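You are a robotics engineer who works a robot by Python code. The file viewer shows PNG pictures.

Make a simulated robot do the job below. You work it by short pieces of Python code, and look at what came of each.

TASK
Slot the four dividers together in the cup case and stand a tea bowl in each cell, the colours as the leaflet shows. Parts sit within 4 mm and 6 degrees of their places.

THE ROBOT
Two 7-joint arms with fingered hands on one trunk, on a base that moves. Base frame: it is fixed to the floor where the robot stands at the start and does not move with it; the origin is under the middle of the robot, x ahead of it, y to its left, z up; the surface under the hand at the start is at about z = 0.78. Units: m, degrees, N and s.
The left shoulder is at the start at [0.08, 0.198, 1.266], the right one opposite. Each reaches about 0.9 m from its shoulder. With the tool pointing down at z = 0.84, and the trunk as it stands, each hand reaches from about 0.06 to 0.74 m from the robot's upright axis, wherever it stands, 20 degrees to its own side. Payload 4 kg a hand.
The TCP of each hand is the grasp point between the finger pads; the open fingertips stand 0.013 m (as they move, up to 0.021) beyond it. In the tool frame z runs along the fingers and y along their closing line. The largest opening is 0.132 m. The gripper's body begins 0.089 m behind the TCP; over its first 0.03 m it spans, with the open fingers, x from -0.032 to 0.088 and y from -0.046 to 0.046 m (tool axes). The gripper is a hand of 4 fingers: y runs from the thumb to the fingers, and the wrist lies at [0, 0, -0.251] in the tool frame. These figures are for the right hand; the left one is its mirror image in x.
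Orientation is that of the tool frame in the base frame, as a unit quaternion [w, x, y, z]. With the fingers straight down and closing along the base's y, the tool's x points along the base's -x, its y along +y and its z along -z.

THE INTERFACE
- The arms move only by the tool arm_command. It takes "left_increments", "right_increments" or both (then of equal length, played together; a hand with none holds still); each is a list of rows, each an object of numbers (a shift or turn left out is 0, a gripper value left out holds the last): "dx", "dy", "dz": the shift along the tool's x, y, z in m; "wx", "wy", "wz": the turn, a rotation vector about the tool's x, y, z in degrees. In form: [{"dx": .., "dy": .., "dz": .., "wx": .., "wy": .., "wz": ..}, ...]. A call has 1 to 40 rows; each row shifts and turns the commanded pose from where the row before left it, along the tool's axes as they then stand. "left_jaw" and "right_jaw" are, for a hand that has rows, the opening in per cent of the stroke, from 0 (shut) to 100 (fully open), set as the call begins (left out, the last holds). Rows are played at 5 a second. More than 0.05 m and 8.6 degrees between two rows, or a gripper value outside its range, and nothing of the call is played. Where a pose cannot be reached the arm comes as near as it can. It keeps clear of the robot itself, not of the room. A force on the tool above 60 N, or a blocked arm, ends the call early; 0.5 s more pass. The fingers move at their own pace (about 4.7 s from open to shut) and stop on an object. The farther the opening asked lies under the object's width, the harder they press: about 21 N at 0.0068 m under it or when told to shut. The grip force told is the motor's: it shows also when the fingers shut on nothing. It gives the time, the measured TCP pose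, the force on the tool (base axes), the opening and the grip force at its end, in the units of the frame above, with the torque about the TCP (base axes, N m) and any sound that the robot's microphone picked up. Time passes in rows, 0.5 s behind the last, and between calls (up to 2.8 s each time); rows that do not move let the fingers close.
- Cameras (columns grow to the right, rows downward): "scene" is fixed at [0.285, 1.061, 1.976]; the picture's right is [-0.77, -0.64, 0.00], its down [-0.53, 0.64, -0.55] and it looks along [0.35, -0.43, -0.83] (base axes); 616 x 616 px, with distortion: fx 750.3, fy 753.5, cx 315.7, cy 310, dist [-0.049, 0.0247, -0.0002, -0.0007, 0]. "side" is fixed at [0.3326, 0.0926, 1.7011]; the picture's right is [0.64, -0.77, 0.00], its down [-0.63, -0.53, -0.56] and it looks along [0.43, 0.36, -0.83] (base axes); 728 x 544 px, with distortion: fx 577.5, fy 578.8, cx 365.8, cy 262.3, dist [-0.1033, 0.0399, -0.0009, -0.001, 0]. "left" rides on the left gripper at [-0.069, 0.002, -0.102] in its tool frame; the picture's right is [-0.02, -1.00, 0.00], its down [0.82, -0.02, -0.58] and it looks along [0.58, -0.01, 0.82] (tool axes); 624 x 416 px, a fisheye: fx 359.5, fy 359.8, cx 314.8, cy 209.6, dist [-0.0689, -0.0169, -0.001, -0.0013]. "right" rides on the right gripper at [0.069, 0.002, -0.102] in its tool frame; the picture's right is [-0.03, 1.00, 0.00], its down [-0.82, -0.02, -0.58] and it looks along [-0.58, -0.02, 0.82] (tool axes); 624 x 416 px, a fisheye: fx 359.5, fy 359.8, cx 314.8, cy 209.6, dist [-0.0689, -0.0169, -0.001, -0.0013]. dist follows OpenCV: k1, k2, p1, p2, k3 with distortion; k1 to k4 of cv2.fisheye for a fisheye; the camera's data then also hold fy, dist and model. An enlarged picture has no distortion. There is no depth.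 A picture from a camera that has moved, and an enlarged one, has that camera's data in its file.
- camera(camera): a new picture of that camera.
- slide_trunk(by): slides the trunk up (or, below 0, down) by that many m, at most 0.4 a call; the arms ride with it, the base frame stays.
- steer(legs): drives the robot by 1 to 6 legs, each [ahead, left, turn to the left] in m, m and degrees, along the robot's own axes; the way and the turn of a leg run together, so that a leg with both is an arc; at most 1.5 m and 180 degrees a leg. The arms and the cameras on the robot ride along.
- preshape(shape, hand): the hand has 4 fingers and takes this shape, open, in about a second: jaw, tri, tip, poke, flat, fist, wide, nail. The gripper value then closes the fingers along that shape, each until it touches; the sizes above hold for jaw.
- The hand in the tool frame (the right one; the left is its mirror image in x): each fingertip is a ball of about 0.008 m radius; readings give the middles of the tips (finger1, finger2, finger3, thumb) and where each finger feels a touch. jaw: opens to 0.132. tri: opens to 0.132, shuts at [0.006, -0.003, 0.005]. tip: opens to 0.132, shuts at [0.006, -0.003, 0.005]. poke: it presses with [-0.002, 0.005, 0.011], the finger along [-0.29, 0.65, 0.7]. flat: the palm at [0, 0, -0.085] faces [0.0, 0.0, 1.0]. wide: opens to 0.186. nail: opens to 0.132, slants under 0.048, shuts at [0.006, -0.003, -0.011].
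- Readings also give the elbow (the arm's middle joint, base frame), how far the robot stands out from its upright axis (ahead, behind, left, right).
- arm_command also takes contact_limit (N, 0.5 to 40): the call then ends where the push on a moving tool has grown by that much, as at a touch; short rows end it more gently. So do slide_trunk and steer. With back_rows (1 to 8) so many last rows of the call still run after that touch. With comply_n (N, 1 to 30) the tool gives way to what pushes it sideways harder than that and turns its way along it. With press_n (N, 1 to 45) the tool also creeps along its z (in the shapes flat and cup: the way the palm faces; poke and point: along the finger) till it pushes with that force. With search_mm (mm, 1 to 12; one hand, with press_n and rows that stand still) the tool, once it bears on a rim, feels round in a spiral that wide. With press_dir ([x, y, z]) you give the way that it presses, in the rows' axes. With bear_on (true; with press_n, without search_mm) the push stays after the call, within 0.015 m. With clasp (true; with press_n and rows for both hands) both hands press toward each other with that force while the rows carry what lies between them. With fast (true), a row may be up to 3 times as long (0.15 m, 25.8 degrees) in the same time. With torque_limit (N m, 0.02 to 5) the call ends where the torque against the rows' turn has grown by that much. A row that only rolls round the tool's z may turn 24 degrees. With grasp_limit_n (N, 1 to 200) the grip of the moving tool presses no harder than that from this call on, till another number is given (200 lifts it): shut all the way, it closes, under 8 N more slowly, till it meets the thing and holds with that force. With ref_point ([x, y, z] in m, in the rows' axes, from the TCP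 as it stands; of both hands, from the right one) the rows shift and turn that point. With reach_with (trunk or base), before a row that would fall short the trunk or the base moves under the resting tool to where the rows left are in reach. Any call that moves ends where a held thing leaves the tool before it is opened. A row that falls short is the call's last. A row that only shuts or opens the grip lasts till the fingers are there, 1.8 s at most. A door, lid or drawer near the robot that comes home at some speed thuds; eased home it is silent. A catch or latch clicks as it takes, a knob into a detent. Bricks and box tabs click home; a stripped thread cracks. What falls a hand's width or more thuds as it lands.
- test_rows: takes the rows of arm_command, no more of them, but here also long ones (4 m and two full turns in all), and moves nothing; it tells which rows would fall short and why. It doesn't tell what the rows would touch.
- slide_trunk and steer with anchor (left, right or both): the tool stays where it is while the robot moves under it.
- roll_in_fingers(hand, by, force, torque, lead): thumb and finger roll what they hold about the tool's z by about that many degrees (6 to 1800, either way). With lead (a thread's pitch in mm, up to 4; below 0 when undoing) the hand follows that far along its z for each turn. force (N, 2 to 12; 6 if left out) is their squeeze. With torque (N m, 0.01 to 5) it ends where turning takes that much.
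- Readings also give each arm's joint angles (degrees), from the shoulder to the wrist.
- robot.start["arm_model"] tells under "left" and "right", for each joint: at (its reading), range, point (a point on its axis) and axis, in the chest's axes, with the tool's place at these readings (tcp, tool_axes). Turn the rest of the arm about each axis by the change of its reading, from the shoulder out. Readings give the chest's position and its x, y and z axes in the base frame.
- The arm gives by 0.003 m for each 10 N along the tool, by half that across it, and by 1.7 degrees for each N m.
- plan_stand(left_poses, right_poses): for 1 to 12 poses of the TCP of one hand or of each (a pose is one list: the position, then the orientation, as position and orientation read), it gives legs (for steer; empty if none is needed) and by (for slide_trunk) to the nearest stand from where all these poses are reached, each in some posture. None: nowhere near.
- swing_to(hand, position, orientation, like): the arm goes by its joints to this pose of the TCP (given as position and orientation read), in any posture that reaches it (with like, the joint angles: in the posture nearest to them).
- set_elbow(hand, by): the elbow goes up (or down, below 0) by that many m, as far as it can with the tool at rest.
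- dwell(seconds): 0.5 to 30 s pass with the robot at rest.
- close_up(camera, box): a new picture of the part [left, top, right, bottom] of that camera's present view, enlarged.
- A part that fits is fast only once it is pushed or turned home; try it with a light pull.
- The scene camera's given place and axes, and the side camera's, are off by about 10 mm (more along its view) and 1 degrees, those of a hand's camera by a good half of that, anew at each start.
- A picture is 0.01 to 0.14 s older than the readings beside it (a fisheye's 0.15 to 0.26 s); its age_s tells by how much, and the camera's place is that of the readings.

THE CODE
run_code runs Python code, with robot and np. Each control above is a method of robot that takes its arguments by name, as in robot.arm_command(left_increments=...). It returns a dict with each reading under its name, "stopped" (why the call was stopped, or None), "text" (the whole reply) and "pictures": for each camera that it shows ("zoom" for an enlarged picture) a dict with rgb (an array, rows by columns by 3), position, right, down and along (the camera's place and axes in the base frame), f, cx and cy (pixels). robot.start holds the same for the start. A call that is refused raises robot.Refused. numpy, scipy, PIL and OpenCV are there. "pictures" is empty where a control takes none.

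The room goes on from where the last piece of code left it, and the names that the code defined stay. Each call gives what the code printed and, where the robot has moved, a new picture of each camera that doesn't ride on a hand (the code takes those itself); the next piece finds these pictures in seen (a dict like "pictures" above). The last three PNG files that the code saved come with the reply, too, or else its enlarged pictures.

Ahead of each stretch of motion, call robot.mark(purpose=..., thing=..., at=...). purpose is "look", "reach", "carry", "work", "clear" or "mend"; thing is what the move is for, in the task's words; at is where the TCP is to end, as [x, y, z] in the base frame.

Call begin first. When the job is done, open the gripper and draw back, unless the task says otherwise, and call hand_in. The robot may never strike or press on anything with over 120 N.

Request:
begin()

```text
The code runs in /workdir/runs/start0.
clock: 0.0
left_position: [0.4364, 0.4619, 0.996]
left_orientation: [0.001, 0.0, 1.0, 0.001]
left_ft_force: [0.3, 0.4, -0.1]
left_wrist_torque: [0.0, -0.02, 0.0]
left_width: 0.1321
left_grip_force: 0.1
left_shape: jaw
left_fingertips: [[-0.0189, 0.0743, 0.005], [0.0184, 0.0736, 0.0049], [0.0174, -0.0745, 0.0048], [-0.0179, -0.0744, 0.0054]]
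left_joint angles: [36.7, -4.6, 95.7, 26.7, 72.8, -162.4, 126.1]
left_elbow: [0.2017, 0.2881, 1.136]
right_position: [0.5961, 0.0348, 1.0597]
right_orientation: [0.0, 0.001, 1.0, 0.0]
right_ft_force: [-0.2, 0.3, 0.4]
right_wrist_torque: [-0.03, -0.02, 0.0]
right_width: 0.1316
right_grip_force: 0.0
right_shape: jaw
right_fingertips: [[0.0172, 0.0743, 0.0047], [-0.018, 0.0735, 0.006], [-0.0175, -0.0743, 0.0052], [0.018, -0.074, 0.005]]
right_joint angles: [-24.2, 42.7, 55.0, 20.4, 105.6, 164.1, 39.9]
right_elbow: [0.3303, -0.0844, 1.203]
trunk travel left (down, up): [-0.675, 0.165]
robot x, y, heading: [-0.0018, 0.0016, -0.3]
stands out: [0.656, 0.275, 0.546, 0.286]
chest position: [0.0033, 0.0017, 1.2672]
chest axes: [[1.0, 0.0, -0.0027], [0.0, 1.0, -0.0014], [0.0027, 0.0014, 1.0]]
at 0 s; pictures: scene, side
```

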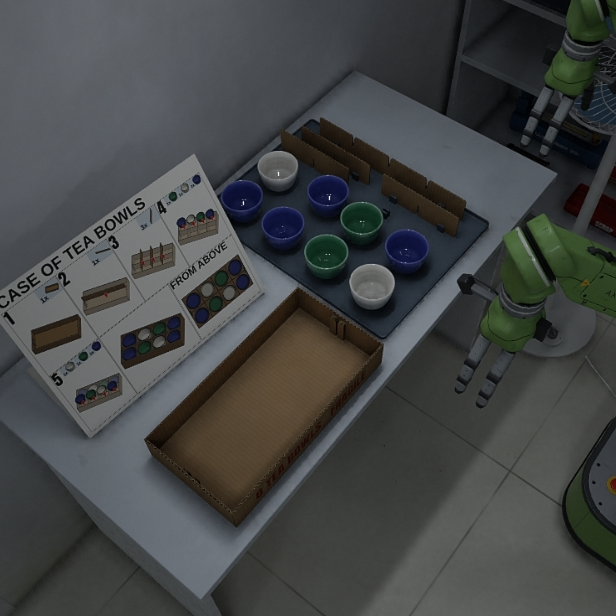

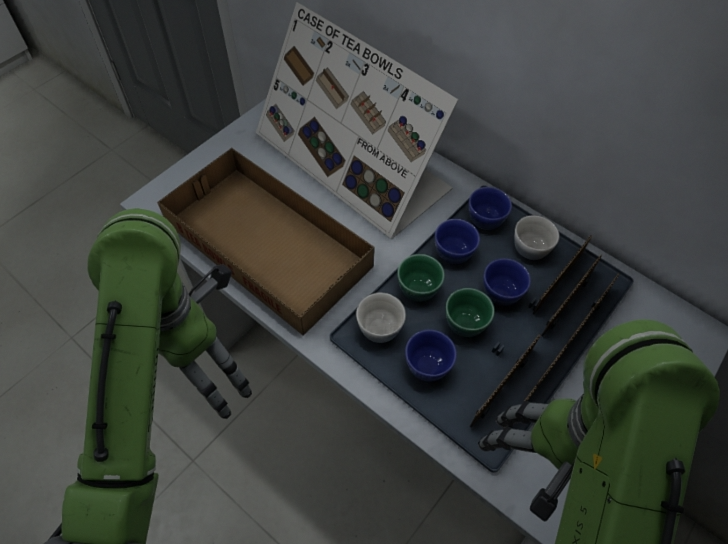

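```python
from PIL import Image
import cv2
print(robot.start.keys())
print(robot.start["arm_model"])
def sv(p,name,scale=1):
    im=Image.fromarray(np.asarray(p['rgb']).astype('uint8'))
    if scale!=1: im=im.resize((int(im.width*scale),int(im.height*scale)),Image.LANCZOS)
    im.save(name)
r=robot.close_up(camera="scene",box=[0,150,290,440]); zl=r['pictures']['zoom']; print({k:v for k,v in zl.items() if k!='rgb'}, zl['rgb'].shape); sv(zl,'a.png')
r=robot.close_up(camera="side",box=[240,0,480,240]); zl2=r['pictures']['zoom']; sv(zl2,'b.png')
print(r['text'])
```

```text
dict_keys(['stopped', 'text', 'clock', 'left_position', 'left_orientation', 'left_ft_force', 'left_wrist_torque', 'left_width', 'left_grip_force', 'left_shape', 'left_fingertips', 'left_joint angles', 'left_elbow', 'right_position', 'right_orientation', 'right_ft_force', 'right_wrist_torque', 'right_width', 'right_grip_force', 'right_shape', 'right_fingertips', 'right_joint angles', 'right_elbow', 'trunk travel left (down, up)', 'robot x, y, heading', 'stands out', 'chest position', 'chest axes', 'pictures', 'arm_model'])
{'left': {'at': [36.68, -4.55, 95.69, 26.71, 72.8, -162.42, 126.11], 'range': [[-107.0, 107.0], [-66.0, 124.0], [-26.0, 95.0], [2.0, 147.0], [-164.0, 164.0], [-164.0, 164.0], [-172.0, 172.0]], 'point': [[0.0763, 0.1956, 0.1007], [0.0766, 0.1957, 0.0006], [0.0663, 0.188, -0.1668], [0.2003, 0.2878, -0.1269], [0.283, 0.3494, -0.1129], [0.4299, 0.4588, -0.0154], [0.4302, 0.4591, -0.0854]], 'axis': [[-0.0027, -0.0014, 1.0], [0.5973, -0.802, 0.0005], [0.5973, -0.802, 0.0005], [0.5973, -0.802, 0.0005], [-0.7078, -0.5274, -0.4699], [-0.513, -0.7011, 0.4953], [-0.0049, -0.0035, 1.0]], 'slides': [False, False, False, False, False, False, False], 'tcp': [0.4311, 0.4597, -0.2667], 'tool_axes': [[-1.0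, 0.0005, -0.0049], [0.0004, 1.0, 0.0035], [0.0049, 0.0035, -1.0]]}, 'right': {'at': [-24.24, 42.74, 55.03, 20.44, 105.6, 164.09, 39.85], 'range': [[-107.0, 107.0], [-66.0, 124.0], [-26.0, 95.0], [2.0, 147.0], [-164.0, 164.0], [-164.0, 164.0], [-172.0, 172.0]], 'point': [[0.0763, -0.1995, 0.1001], [0.0766, -0.1993, 0.0001], [0.1809, -0.1524, -0.1229], [0.328, -0.0861, -0.064], [0.4219, -0.0439, -0.0493], [0.5884, 0.0311, 0.0494], [0.5887, 0.0312, -0.0206]], 'axis': [[0.0027, 0.0014, -1.0], [0.4105, -0.9118, -0.0002], [0.4105, -0.9118, -0.0002], [0.4105, -0.9118, -0.0002], [0.8022, 0.3611, 0.4754], [0.6672, 0.5559, -0.4959], [0.0046, 0.0022, -1.0]], 'slides': [False, False, False, False, False, False, False], 'tcp': [0.5895, 0.0316, -0.202], 'tool_axes': [[-1.0, 0.0001, -0.0046], [0.0001, 1.0, 0.0022], [0.0046, 0.0022, -1.0]]}}
{'position': array([0.285, 1.061, 1.976]), 'right': array([-0.7697, -0.6383,  0.    ]), 'down': array([-0.5311,  0.6404, -0.5548]), 'along': array([ 0.3542, -0.4271, -0.832 ]), 'f': 1578.4, 'cx': 669.9, 'cy': 339.6, 'age_s': 0.045} (616, 616, 3)
2.21 times; it has an f, cx and cy of its own
at 0 s; pictures: a.png, b.png
```

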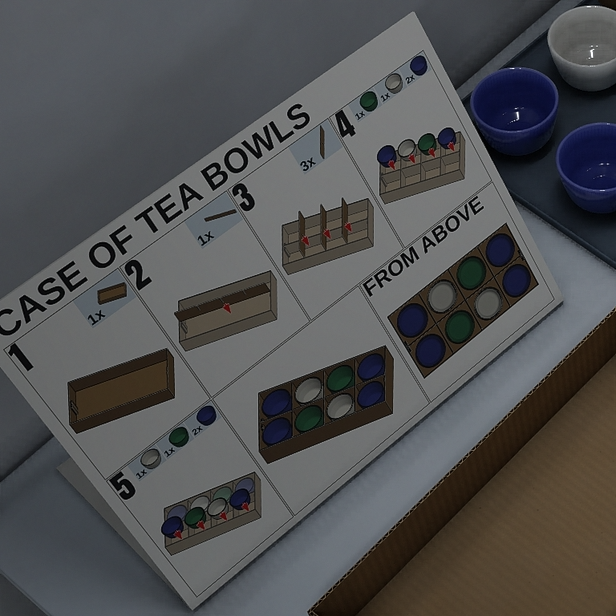

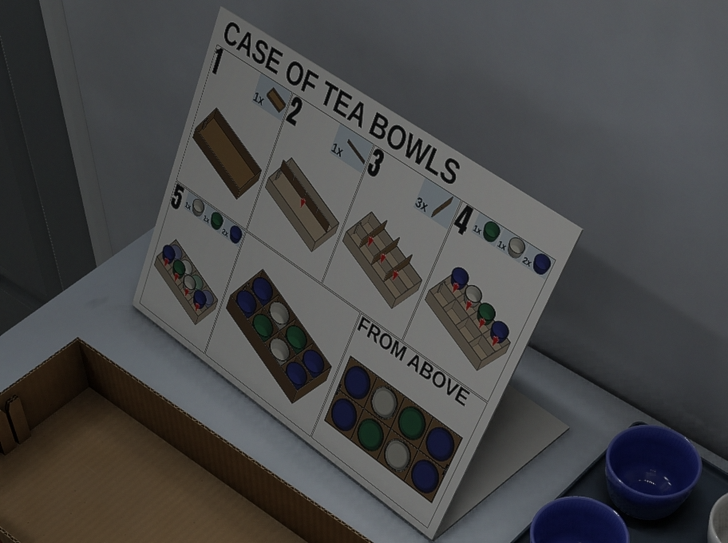

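```python
def br(a,g=0.6):
    return (255*(np.asarray(a)/255.)**g).astype('uint8')
def cu(cam,box,name=None,g=0.65,scale=1):
    r=robot.close_up(camera=cam,box=box); p=r['pictures']['zoom']
    if name:
        im=Image.fromarray(br(p['rgb'],g))
        if scale!=1: im=im.resize((int(im.width*scale),int(im.height*scale)),Image.LANCZOS)
        im.save(name)
    return p
cu("scene",[155,235,265,345],'a.png',scale=1.5)
cu("scene",[70,220,190,340],'b.png',scale=1.5)
cu("scene",[45,305,195,435],'c.png',scale=1.5)
```

```text
at 0 s; pictures: a.png, b.png, c.png
```

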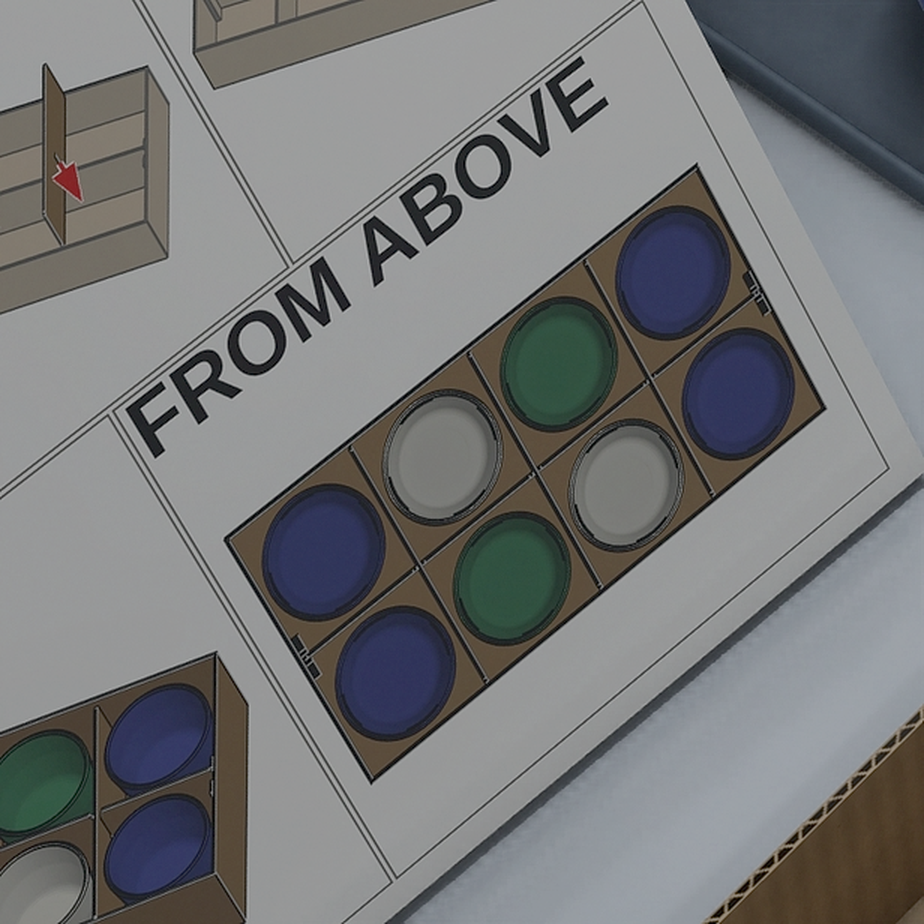

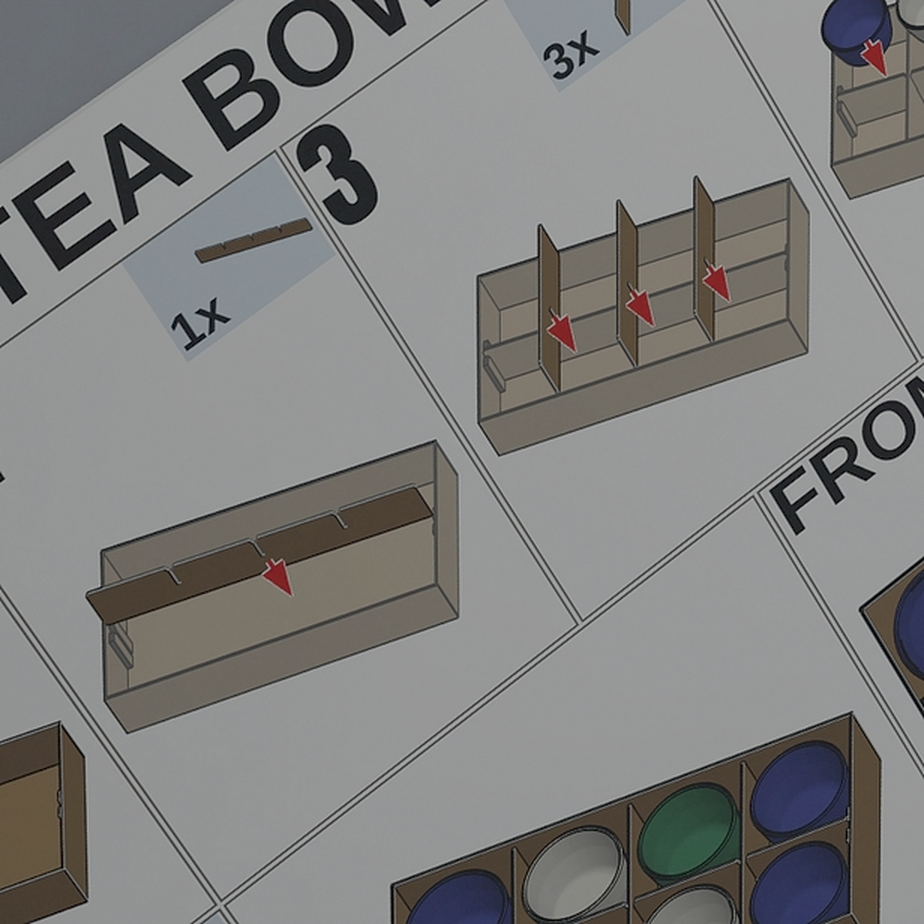

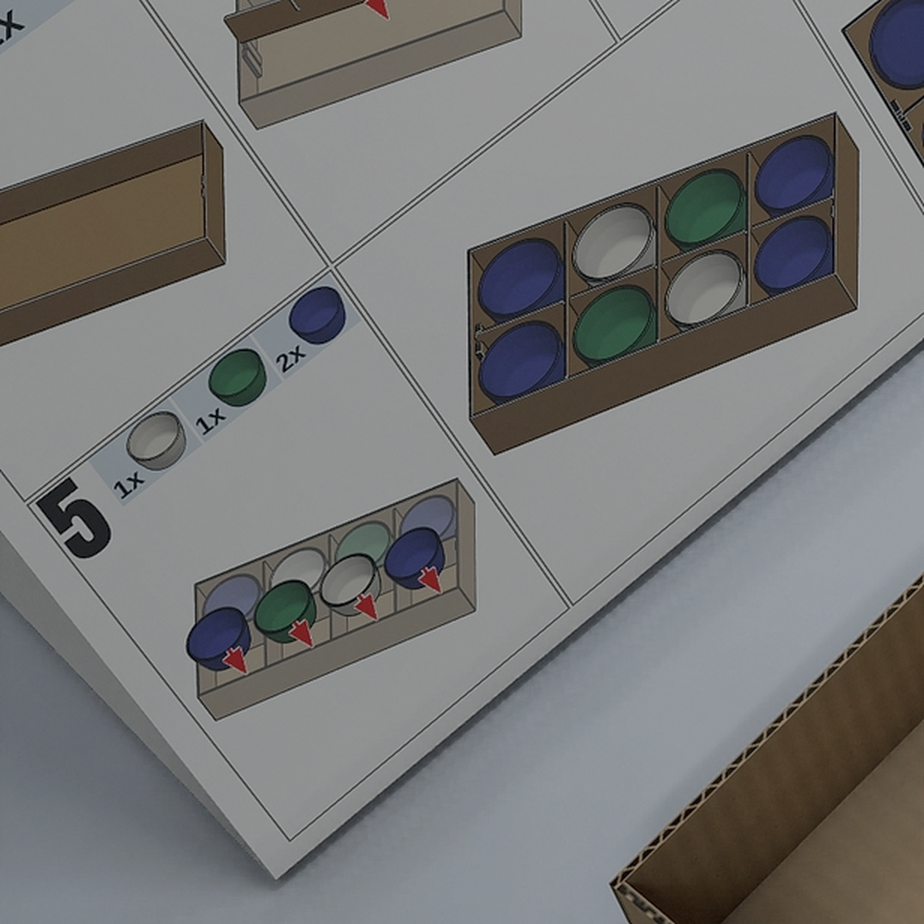

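```python
d1=cu("scene",[270,80,480,290],'a.png',scale=1.6)
d2=cu("side",[450,220,690,460],'b.png',scale=1.6)
c1=cu("scene",[135,280,395,540],'c.png',scale=1.6)
```

```text
at 0 s; pictures: a.png, b.png, c.png
```

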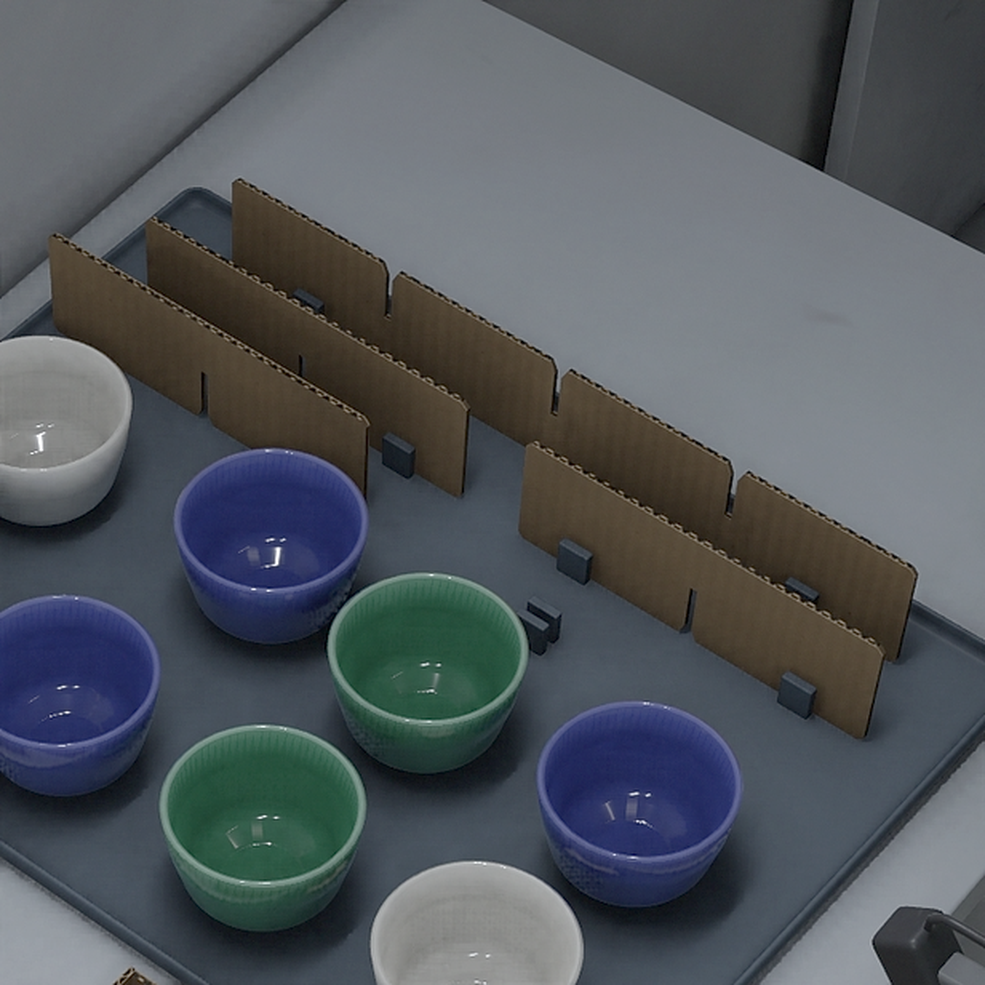

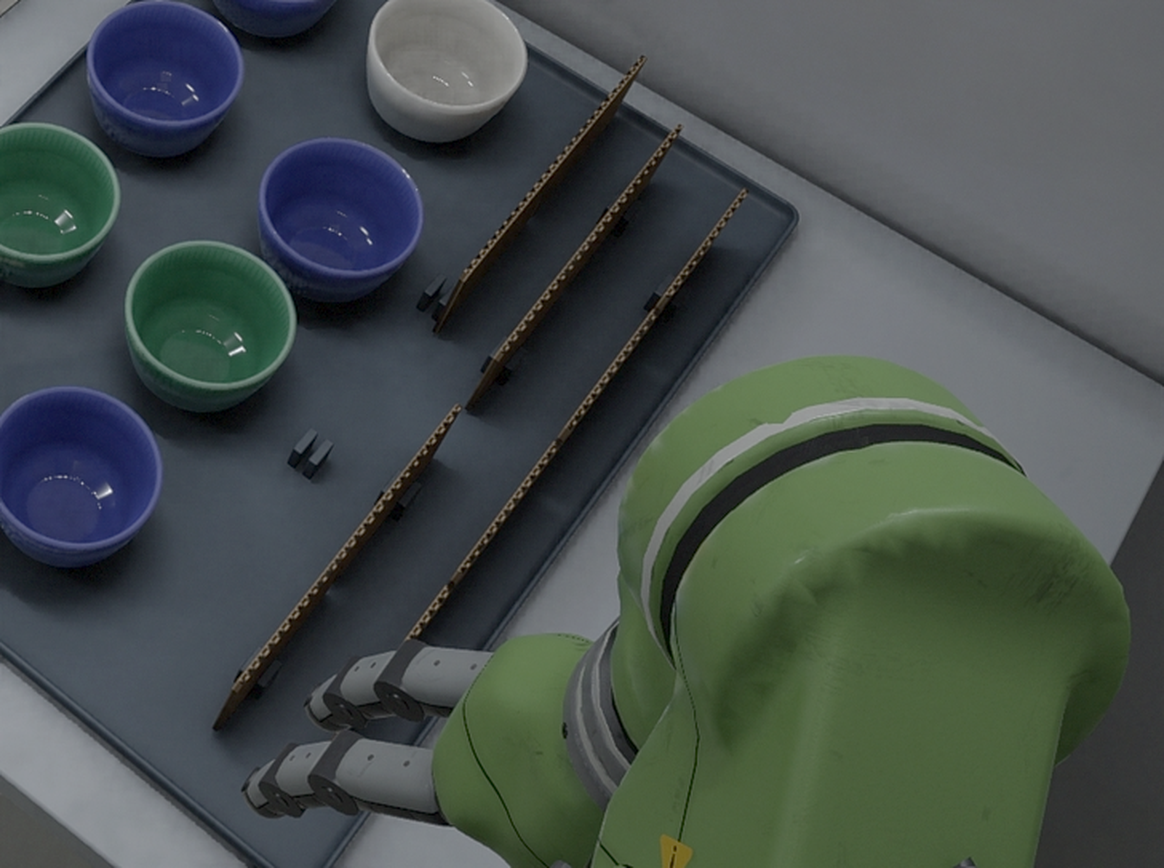

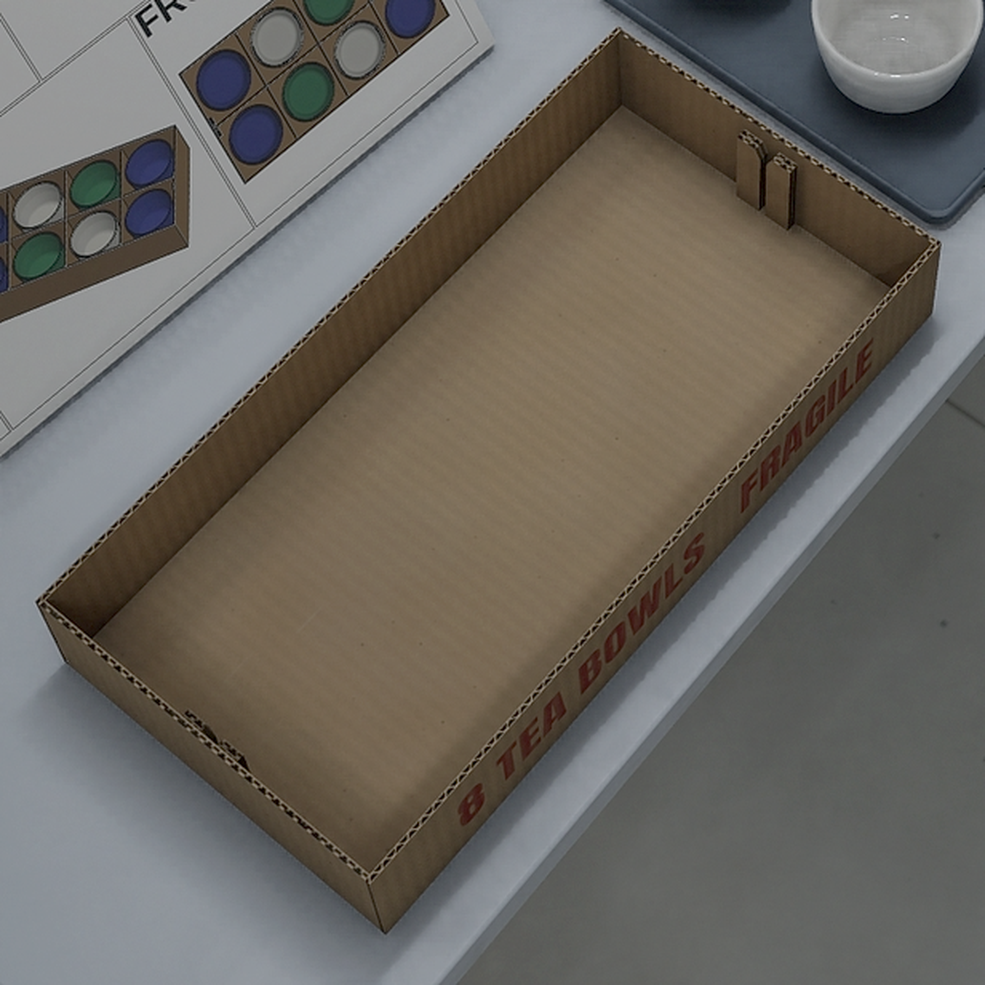

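```python
hl0=robot.camera(camera="left")['pictures']['left']; hr0=robot.camera(camera="right")['pictures']['right']
print({k:v for k,v in hl0.items() if k!='rgb'}); print({k:v for k,v in hr0.items() if k!='rgb'})
print({k:v for k,v in robot.start['pictures']['scene'].items() if k!='rgb'})
print({k:v for k,v in robot.start['pictures']['side'].items() if k!='rgb'})
Image.fromarray(br(hl0['rgb'],.7)).resize((1248,832),Image.LANCZOS).save('a.png')
Image.fromarray(br(hr0['rgb'],.7)).resize((1248,832),Image.LANCZOS).save('b.png')
p=cu("side",[500,225,640,330],'c.png',scale=1.6)
```

```text
{'position': array([0.5056, 0.4653, 1.0977]), 'right': array([ 0.0248, -0.9997, -0.0011]), 'down': array([-0.8159, -0.0208,  0.5779]), 'along': array([-0.5777, -0.0135, -0.8161]), 'f': 359.5, 'cx': 314.8, 'cy': 209.6, 'fy': 359.8, 'dist': array([-0.0689, -0.0169, -0.001 , -0.0013]), 'model': 'fisheye', 'age_s': 0.229}
{'position': array([0.5257, 0.036 , 1.162 ]), 'right': array([ 2.490e-02,  9.997e-01, -8.000e-04]), 'down': array([ 0.816 , -0.0198,  0.5778]), 'along': array([ 0.5776, -0.015 , -0.8162]), 'f': 359.5, 'cx': 314.8, 'cy': 209.6, 'fy': 359.8, 'dist': array([-0.0689, -0.0169, -0.001 , -0.0013]), 'model': 'fisheye', 'age_s': 0.236}
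{'position': array([0.285, 1.061, 1.976]), 'right': array([-0.7697, -0.6383,  0.    ]), 'down': array([-0.5311,  0.6404, -0.5548]), 'along': array([ 0.3542, -0.4271, -0.832 ]), 'f': 750.3, 'cx': 315.7, 'cy': 310.0, 'fy': 753.5, 'dist': array([-0.049 ,  0.0247, -0.0002, -0.0007,  0.    ]), 'model': 'radial', 'age_s': 0.045}
{'position': array([0.3326, 0.0926, 1.7011]), 'right': array([ 0.6434, -0.7655,  0.    ]), 'down': array([-0.6345, -0.5332, -0.5596]), 'along': array([ 0.4284,  0.36  , -0.8288]), 'f': 577.5, 'cx': 365.8, 'cy': 262.3, 'fy': 578.8, 'dist': array([-0.1033,  0.0399, -0.0009, -0.001 ,  0.    ]), 'model': 'radial', 'age_s': 0.037}
at 0 s; pictures: a.png, b.png, c.png
```

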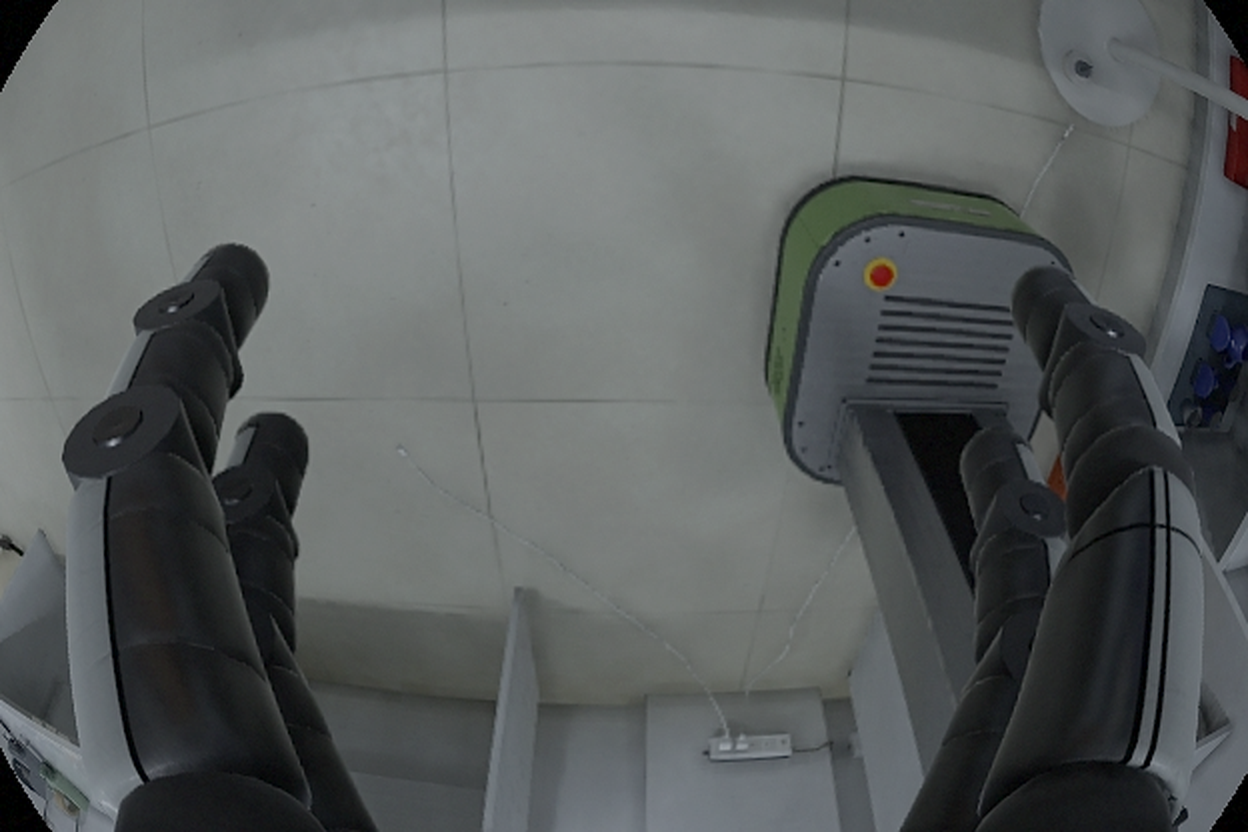

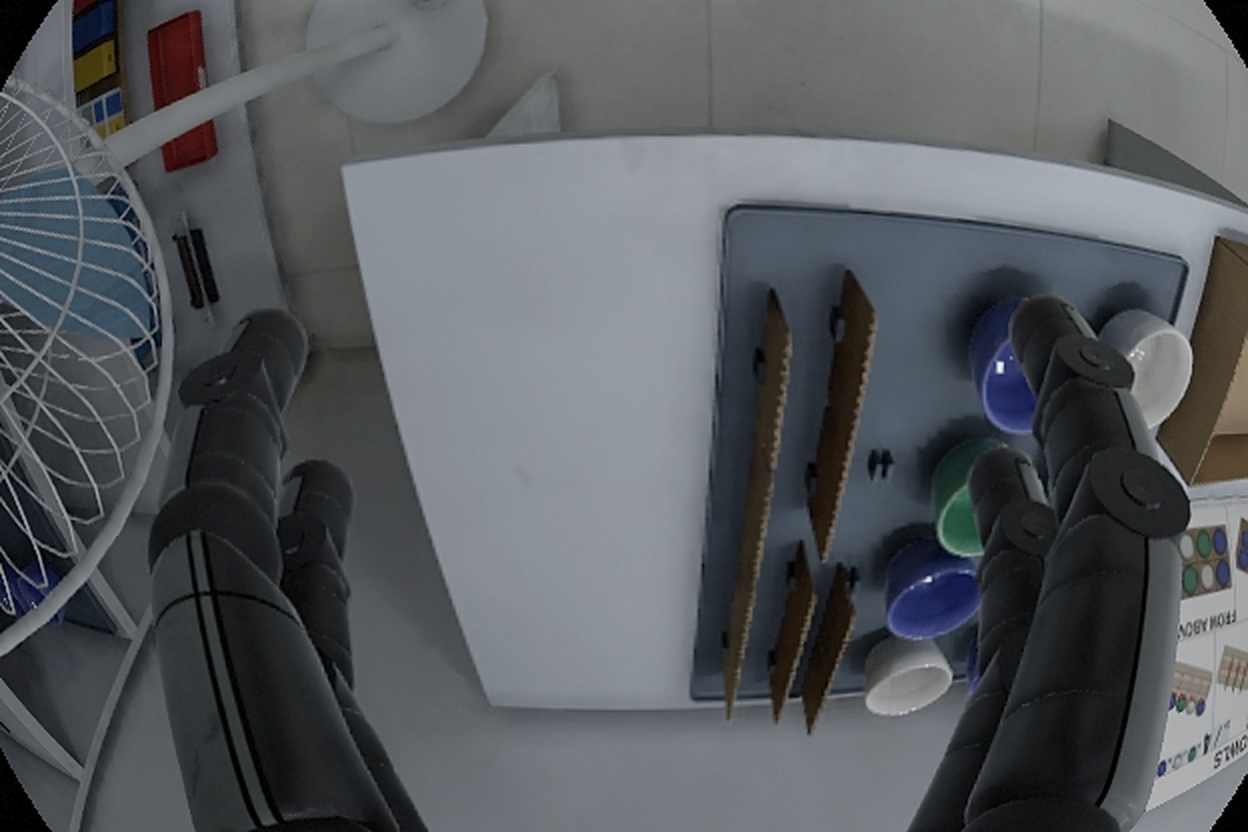

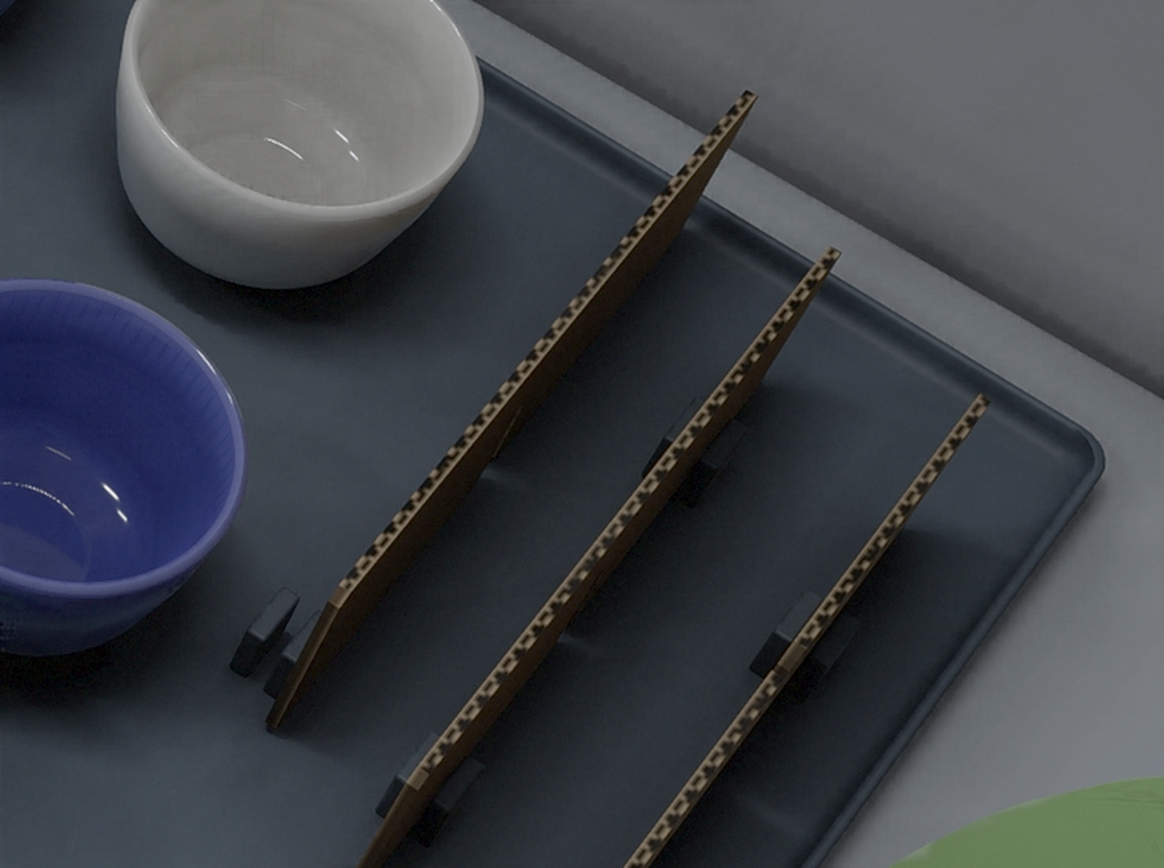

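```python
from PIL import ImageDraw
from scipy.spatial.transform import Rotation as Rot
from scipy.optimize import least_squares
np.set_printoptions(precision=4,suppress=True,linewidth=160)
def Rof(p):
    M=np.array([p['right'],p['down'],p['along']]).T
    u,s,vt=np.linalg.svd(M); return u@vt
def show(p,name,scale=1.6,g=0.65,pts=None,grid=False,crop=None):
    a=br(p['rgb'],g)
    ox=oy=0
    if crop is not None:
        a=a[crop[1]:crop[3],crop[0]:crop[2]]; ox,oy=crop[0],crop[1]
    im=Image.fromarray(a); im=im.resize((int(round(im.width*scale)),int(round(im.height*scale))),Image.LANCZOS)
    d=ImageDraw.Draw(im)
    if pts is not None:
        for q in pts:
            x=(q[0]-ox+.5)*scale-.5;y=(q[1]-oy+.5)*scale-.5
            d.ellipse([x-1.2,y-1.2,x+1.2,y+1.2],fill=(255,0,0))
    im.save(name)
c2=cu("side",[145,140,405,340],'a.png',scale=1.6)
print({k:v for k,v in c2.items() if k!='rgb'},c2['rgb'].shape)
print({k:v for k,v in c1.items() if k!='rgb'},c1['rgb'].shape)
d3=cu("right",[330,100,500,390],'b.png',scale=2)
print({k:v for k,v in d3.items() if k!='rgb'},d3['rgb'].shape)
b2=cu("side",[330,170,600,400],'c.png',scale=1.6)
```

```text
{'position': array([0.3326, 0.0926, 1.7011]), 'right': array([ 0.6434, -0.7655,  0.    ]), 'down': array([-0.6345, -0.5332, -0.5596]), 'along': array([ 0.4284,  0.36  , -0.8288]), 'f': 1544.6, 'cx': 611.7, 'cy': 331.8, 'age_s': 0.037} (543, 728, 3)
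{'position': array([0.285, 1.061, 1.976]), 'right': array([-0.7697, -0.6383,  0.    ]), 'down': array([-0.5311,  0.6404, -0.5548]), 'along': array([ 0.3542, -0.4271, -0.832 ]), 'f': 1767.1, 'cx': 428.1, 'cy': 71.5, 'age_s': 0.045} (616, 616, 3)
{'position': array([0.5257, 0.036 , 1.162 ]), 'right': array([ 0.0249,  0.9997, -0.0008]), 'down': array([ 0.816 , -0.0198,  0.5778]), 'along': array([ 0.5776, -0.015 , -0.8162]), 'f': 615.6, 'cx': 92.3, 'cy': 221.7, 'age_s': 0.236} (624, 624, 3)
at 0 s; pictures: a.png, b.png, c.png
```

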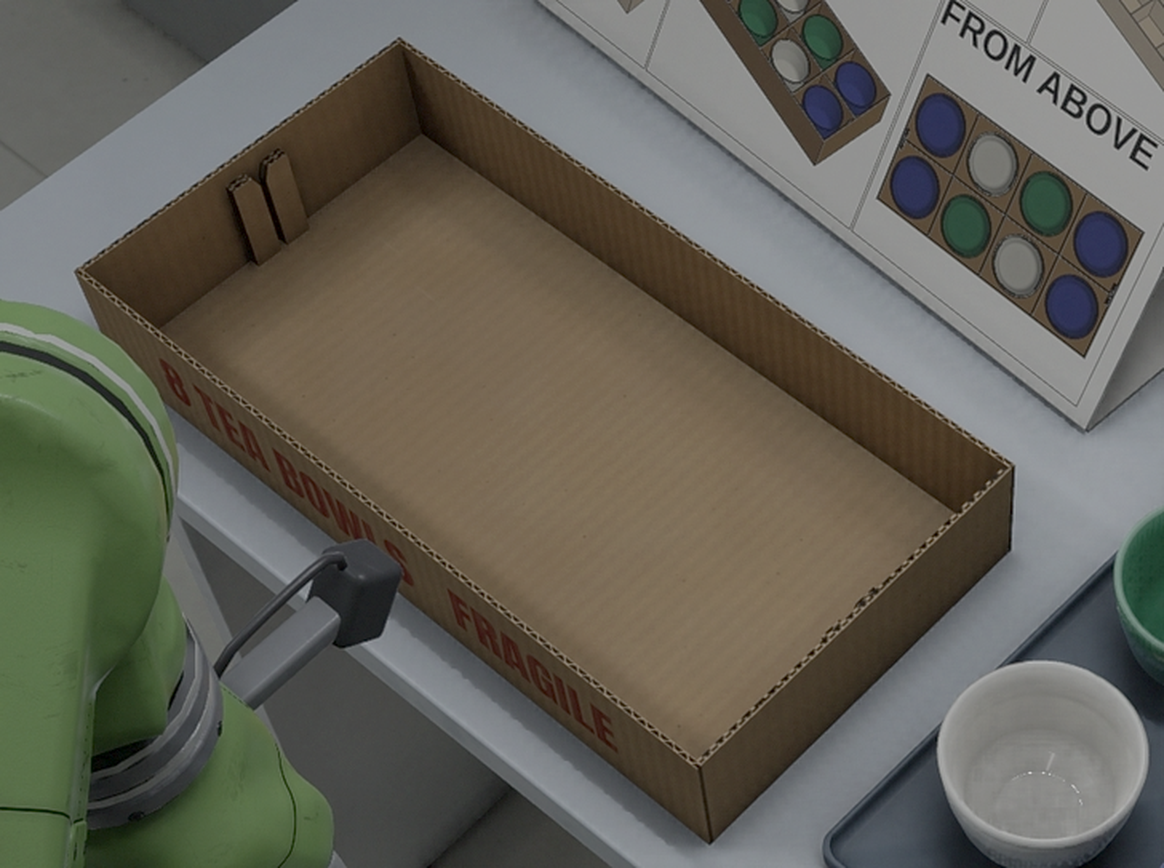

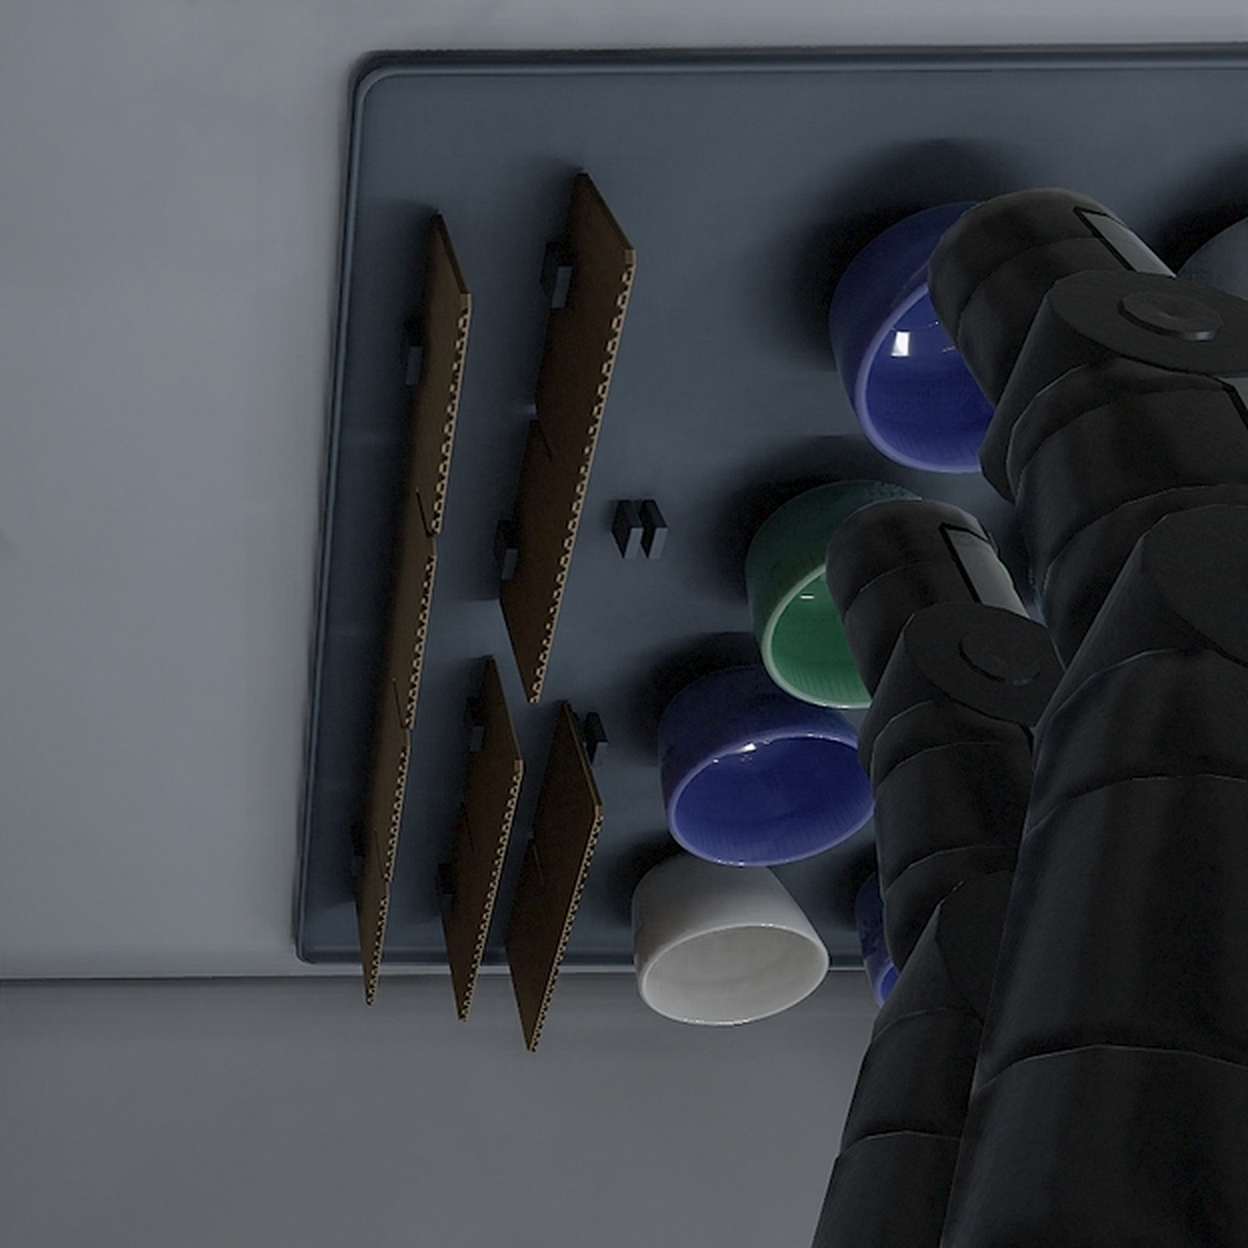

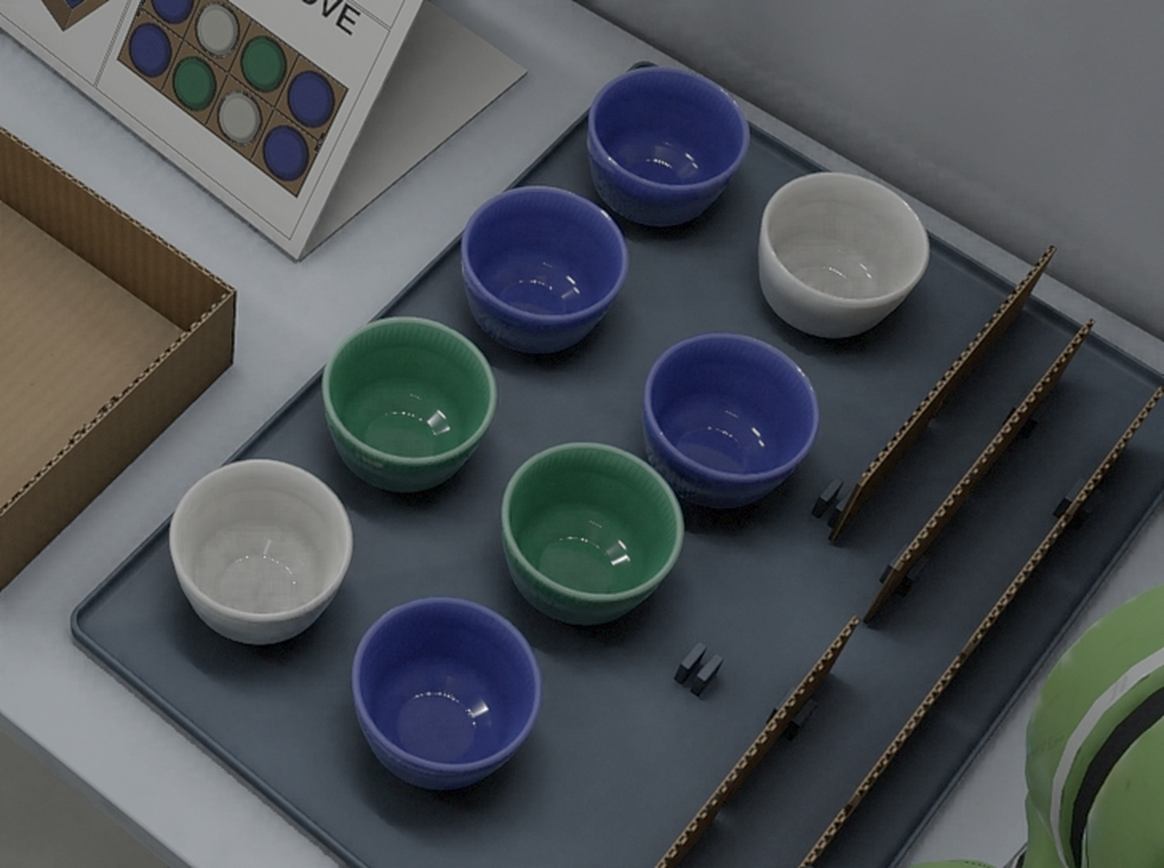

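```python
def ray(p,uv,s=1):
    u=(uv[0]+.5)/s-.5; v=(uv[1]+.5)/s-.5
    d=Rof(p)@np.array([(u-p['cx'])/p['f'],(v-p['cy'])/p.get('fy',p['f']),1.])
    return np.array(p['position'],float),d/np.linalg.norm(d)
def tri(rs):
    A=np.zeros((3,3));b=np.zeros(3)
    for o,d in rs:
        M=np.eye(3)-np.outer(d,d);A+=M;b+=M@o
    x=np.linalg.solve(A,b)
    return x,[float(np.linalg.norm(np.cross(x-o,d))) for o,d in rs]
def atz(r,z):
    o,d=r; return o+d*(z-o[2])/d[2]
def proj(p,X):
    X=np.atleast_2d(X); q=(X-p['position'])@Rof(p)
    if 'model' not in p:
        return np.c_[p['f']*q[:,0]/q[:,2]+p['cx'],p['f']*q[:,1]/q[:,2]+p['cy']]
    K=np.array([[p['f'],0,p['cx']],[0,p['fy'],p['cy']],[0,0,1.]])
    if p['model']=='fisheye':
        r=np.hypot(q[:,0],q[:,1]); th=np.arctan2(r,q[:,2]); k=p['dist']
        td=th*(1+k[0]*th**2+k[1]*th**4+k[2]*th**6+k[3]*th**8)
        return np.c_[p['f']*td*q[:,0]/r+p['cx'],p['fy']*td*q[:,1]/r+p['cy']]
    return cv2.projectPoints(q,np.zeros(3),np.zeros(3),K,np.array(p['dist']))[0][:,0]
for n,a,b in [('case FL top',(374,882),(76,271)),('case BL top',(37,601),(400,38)),('case BR top',(618,27),(1015,466)),('case FR top',(941,243),(701,769)),('case FR bot',(933,313),(711,843))]:
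    print(n,*tri([ray(c1,a,1.6),ray(c2,b,1.6)]))
for n,a,b,c in [('L far top',(238,180),(745,190),(370,1004)),('S2 far top',(151,218),(680,125),(462,1020)),('S3 far top',(54,234),(644,57),(532,1050)),
   ('S2 near top',(465,402),(497,361),(519,770)),('S3 near top',(365,417),(464,279),(599,816)),('S1 far top',(536,442),(458,406),(534,702)),('S1 near top',(881,646),(238,686),(630,262)),('L near top',(914,566),None,(465,305)),
   ('S1 near bot',(864,738),(217,728),(582,174)),('S2 near bot',(461,495),(470,408),(489,657)),('L near bot',(897,660),None,(438,214))]:
    rs=[ray(d1,a,1.6)]+([ray(d2,b,1.6)] if b else [])+[ray(d3,c,2)]
    print(n,*tri(rs), tri(rs[:2])[0])
```

```text
case FL top [0.6183 0.8533 0.8599] [0.0014595247221760941, 0.0014595247221764317]
case BL top [0.8128 0.8553 0.8552] [0.0028775018921347374, 0.002877501892134562]
case BR top [0.8118 0.47   0.8566] [0.006805810355432478, 0.006805810355432853]
case FR top [0.6186 0.469  0.8608] [0.004980005654719565, 0.004980005654719724]
case FR bot [0.617  0.4699 0.7992] [0.004875988989076913, 0.004875988989076743]
L far top [1.0569 0.1023 0.8551] [0.013387796580974868, 0.011842870702323321, 0.004167898371176501] [1.0602 0.0988 0.8522]
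S2 far top [1.0727 0.1459 0.8541] [0.012962232844271117, 0.011439750792884628, 0.0038222671597418377] [1.0759 0.1428 0.8513]
S3 far top [1.1007 0.1815 0.8535] [0.012750737582512264, 0.01123426699668098, 0.004238237446000135] [1.1047 0.1781 0.85  ]
S2 near top [0.8889 0.1481 0.8599] [0.012252332471527266, 0.013013409522974525, 0.0019875921348763204] [0.891  0.1459 0.8557]
S3 near top [0.9179 0.1829 0.8591] [0.011875307773925798, 0.012171423367250246, 0.00163814359976603] [0.9198 0.1811 0.8558]
S1 far top [0.8516 0.1488 0.8621] [0.010337266467640807, 0.010243539029468956, 0.0010401567631583009] [0.8527 0.1477 0.8604]
S1 near top [0.6738 0.1508 0.8661] [0.007224506202712887, 0.01152591955514146, 0.004361909012698393] [0.6718 0.1515 0.8655]
L near top [0.6915 0.1071 0.8695] [0.0025102363182919157, 0.002510236318292003] [0.6915 0.1071 0.8695]
S1 near bot [0.6724 0.1519 0.8101] [0.005667238655678974, 0.010313960936765999, 0.004657745067581565] [0.6704 0.1519 0.8087]
S2 near bot [0.8889 0.1484 0.8037] [0.009939154338335712, 0.009500105472017446, 0.0019008125613677281] [0.8907 0.1465 0.801 ]
L near bot [0.6889 0.109  0.8143] [0.0012330313965778078, 0.0012330313965775433] [0.6889 0.109  0.8143]
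at 0 s; pictures: none, as the robot has not moved
```

```python
import time
def mosaic(cam,box,tile,fz=None,ov=0.85):
    tw,th=tile
    nx=max(1,int(np.ceil((box[2]-box[0]-tw)/(tw*ov)))+1); ny=max(1,int(np.ceil((box[3]-box[1]-th)/(th*ov)))+1)
    ps=[]
    for y in np.linspace(box[1],box[3]-th,ny):
        for x in np.linspace(box[0],box[2]-tw,nx):
            ps.append(robot.close_up(camera=cam,box=[int(x),int(y),int(x)+tw,int(y)+th])['pictures']['zoom'])
    if fz is None: fz=float(np.median([p['f'] for p in ps]))
    lo=np.min([[-p['cx']/p['f'],-p['cy']/p['f']] for p in ps],0); hi=np.max([[(p['rgb'].shape[1]-1-p['cx'])/p['f'],(p['rgb'].shape[0]-1-p['cy'])/p['f']] for p in ps],0)
    W,H=((hi-lo)*fz).astype(int)+1; cx,cy=-lo*fz
    acc=np.zeros((H,W,3),np.float32); wt=np.zeros((H,W),np.float32)
    for p in ps:
        s=fz/p['f']; h,w=p['rgb'].shape[:2]
        tx,ty=cx-s*p['cx'],cy-s*p['cy']
        x0,y0=max(0,int(tx)-1),max(0,int(ty)-1); x1,y1=min(W,int(tx+s*w)+2),min(H,int(ty+s*h)+2)
        M=np.array([[s,0,tx-x0],[0,s,ty-y0]])
        wx=np.clip(np.minimum(np.arange(w),np.arange(w)[::-1])-2,0,40);wy=np.clip(np.minimum(np.arange(h),np.arange(h)[::-1])-2,0,40)
        m=cv2.warpAffine(np.outer(wy,wx).astype(np.float32),M,(x1-x0,y1-y0))
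        acc[y0:y1,x0:x1]+=cv2.warpAffine(np.asarray(p['rgb'],np.float32),M,(x1-x0,y1-y0),flags=cv2.INTER_CUBIC,borderMode=cv2.BORDER_REPLICATE)*m[...,None]; wt[y0:y1,x0:x1]+=m
    out={k:ps[0][k] for k in('position','right','down','along')}
    out.update(f=fz,cx=cx,cy=cy,cam=cam,rgb=np.clip(acc/np.maximum(wt,1e-6)[...,None],0,255).astype('uint8'))
    return out
t=time.time()
MS=mosaic("scene",[0,60,616,616],(100,100)); print(MS['rgb'].shape,MS['f'],time.time()-t)
MD=mosaic("side",[110,0,728,500],(124,93)); print(MD['rgb'].shape,MD['f'],time.time()-t)
MR0=mosaic("right",[90,50,580,390],(120,120),fz=1300); print(MR0['rgb'].shape,time.time()-t)
show(MS,'a.png',.3);show(MD,'b.png',.3);show(MR0,'c.png',.4)
```

```text
(3421, 3804, 3) 4569.6 42.886465311050415
(2950, 3635, 3) 3237.0 78.30889940261841
(2141, 2733, 3) 100.68570280075073
at 0 s; pictures: a.png, b.png, c.png
```

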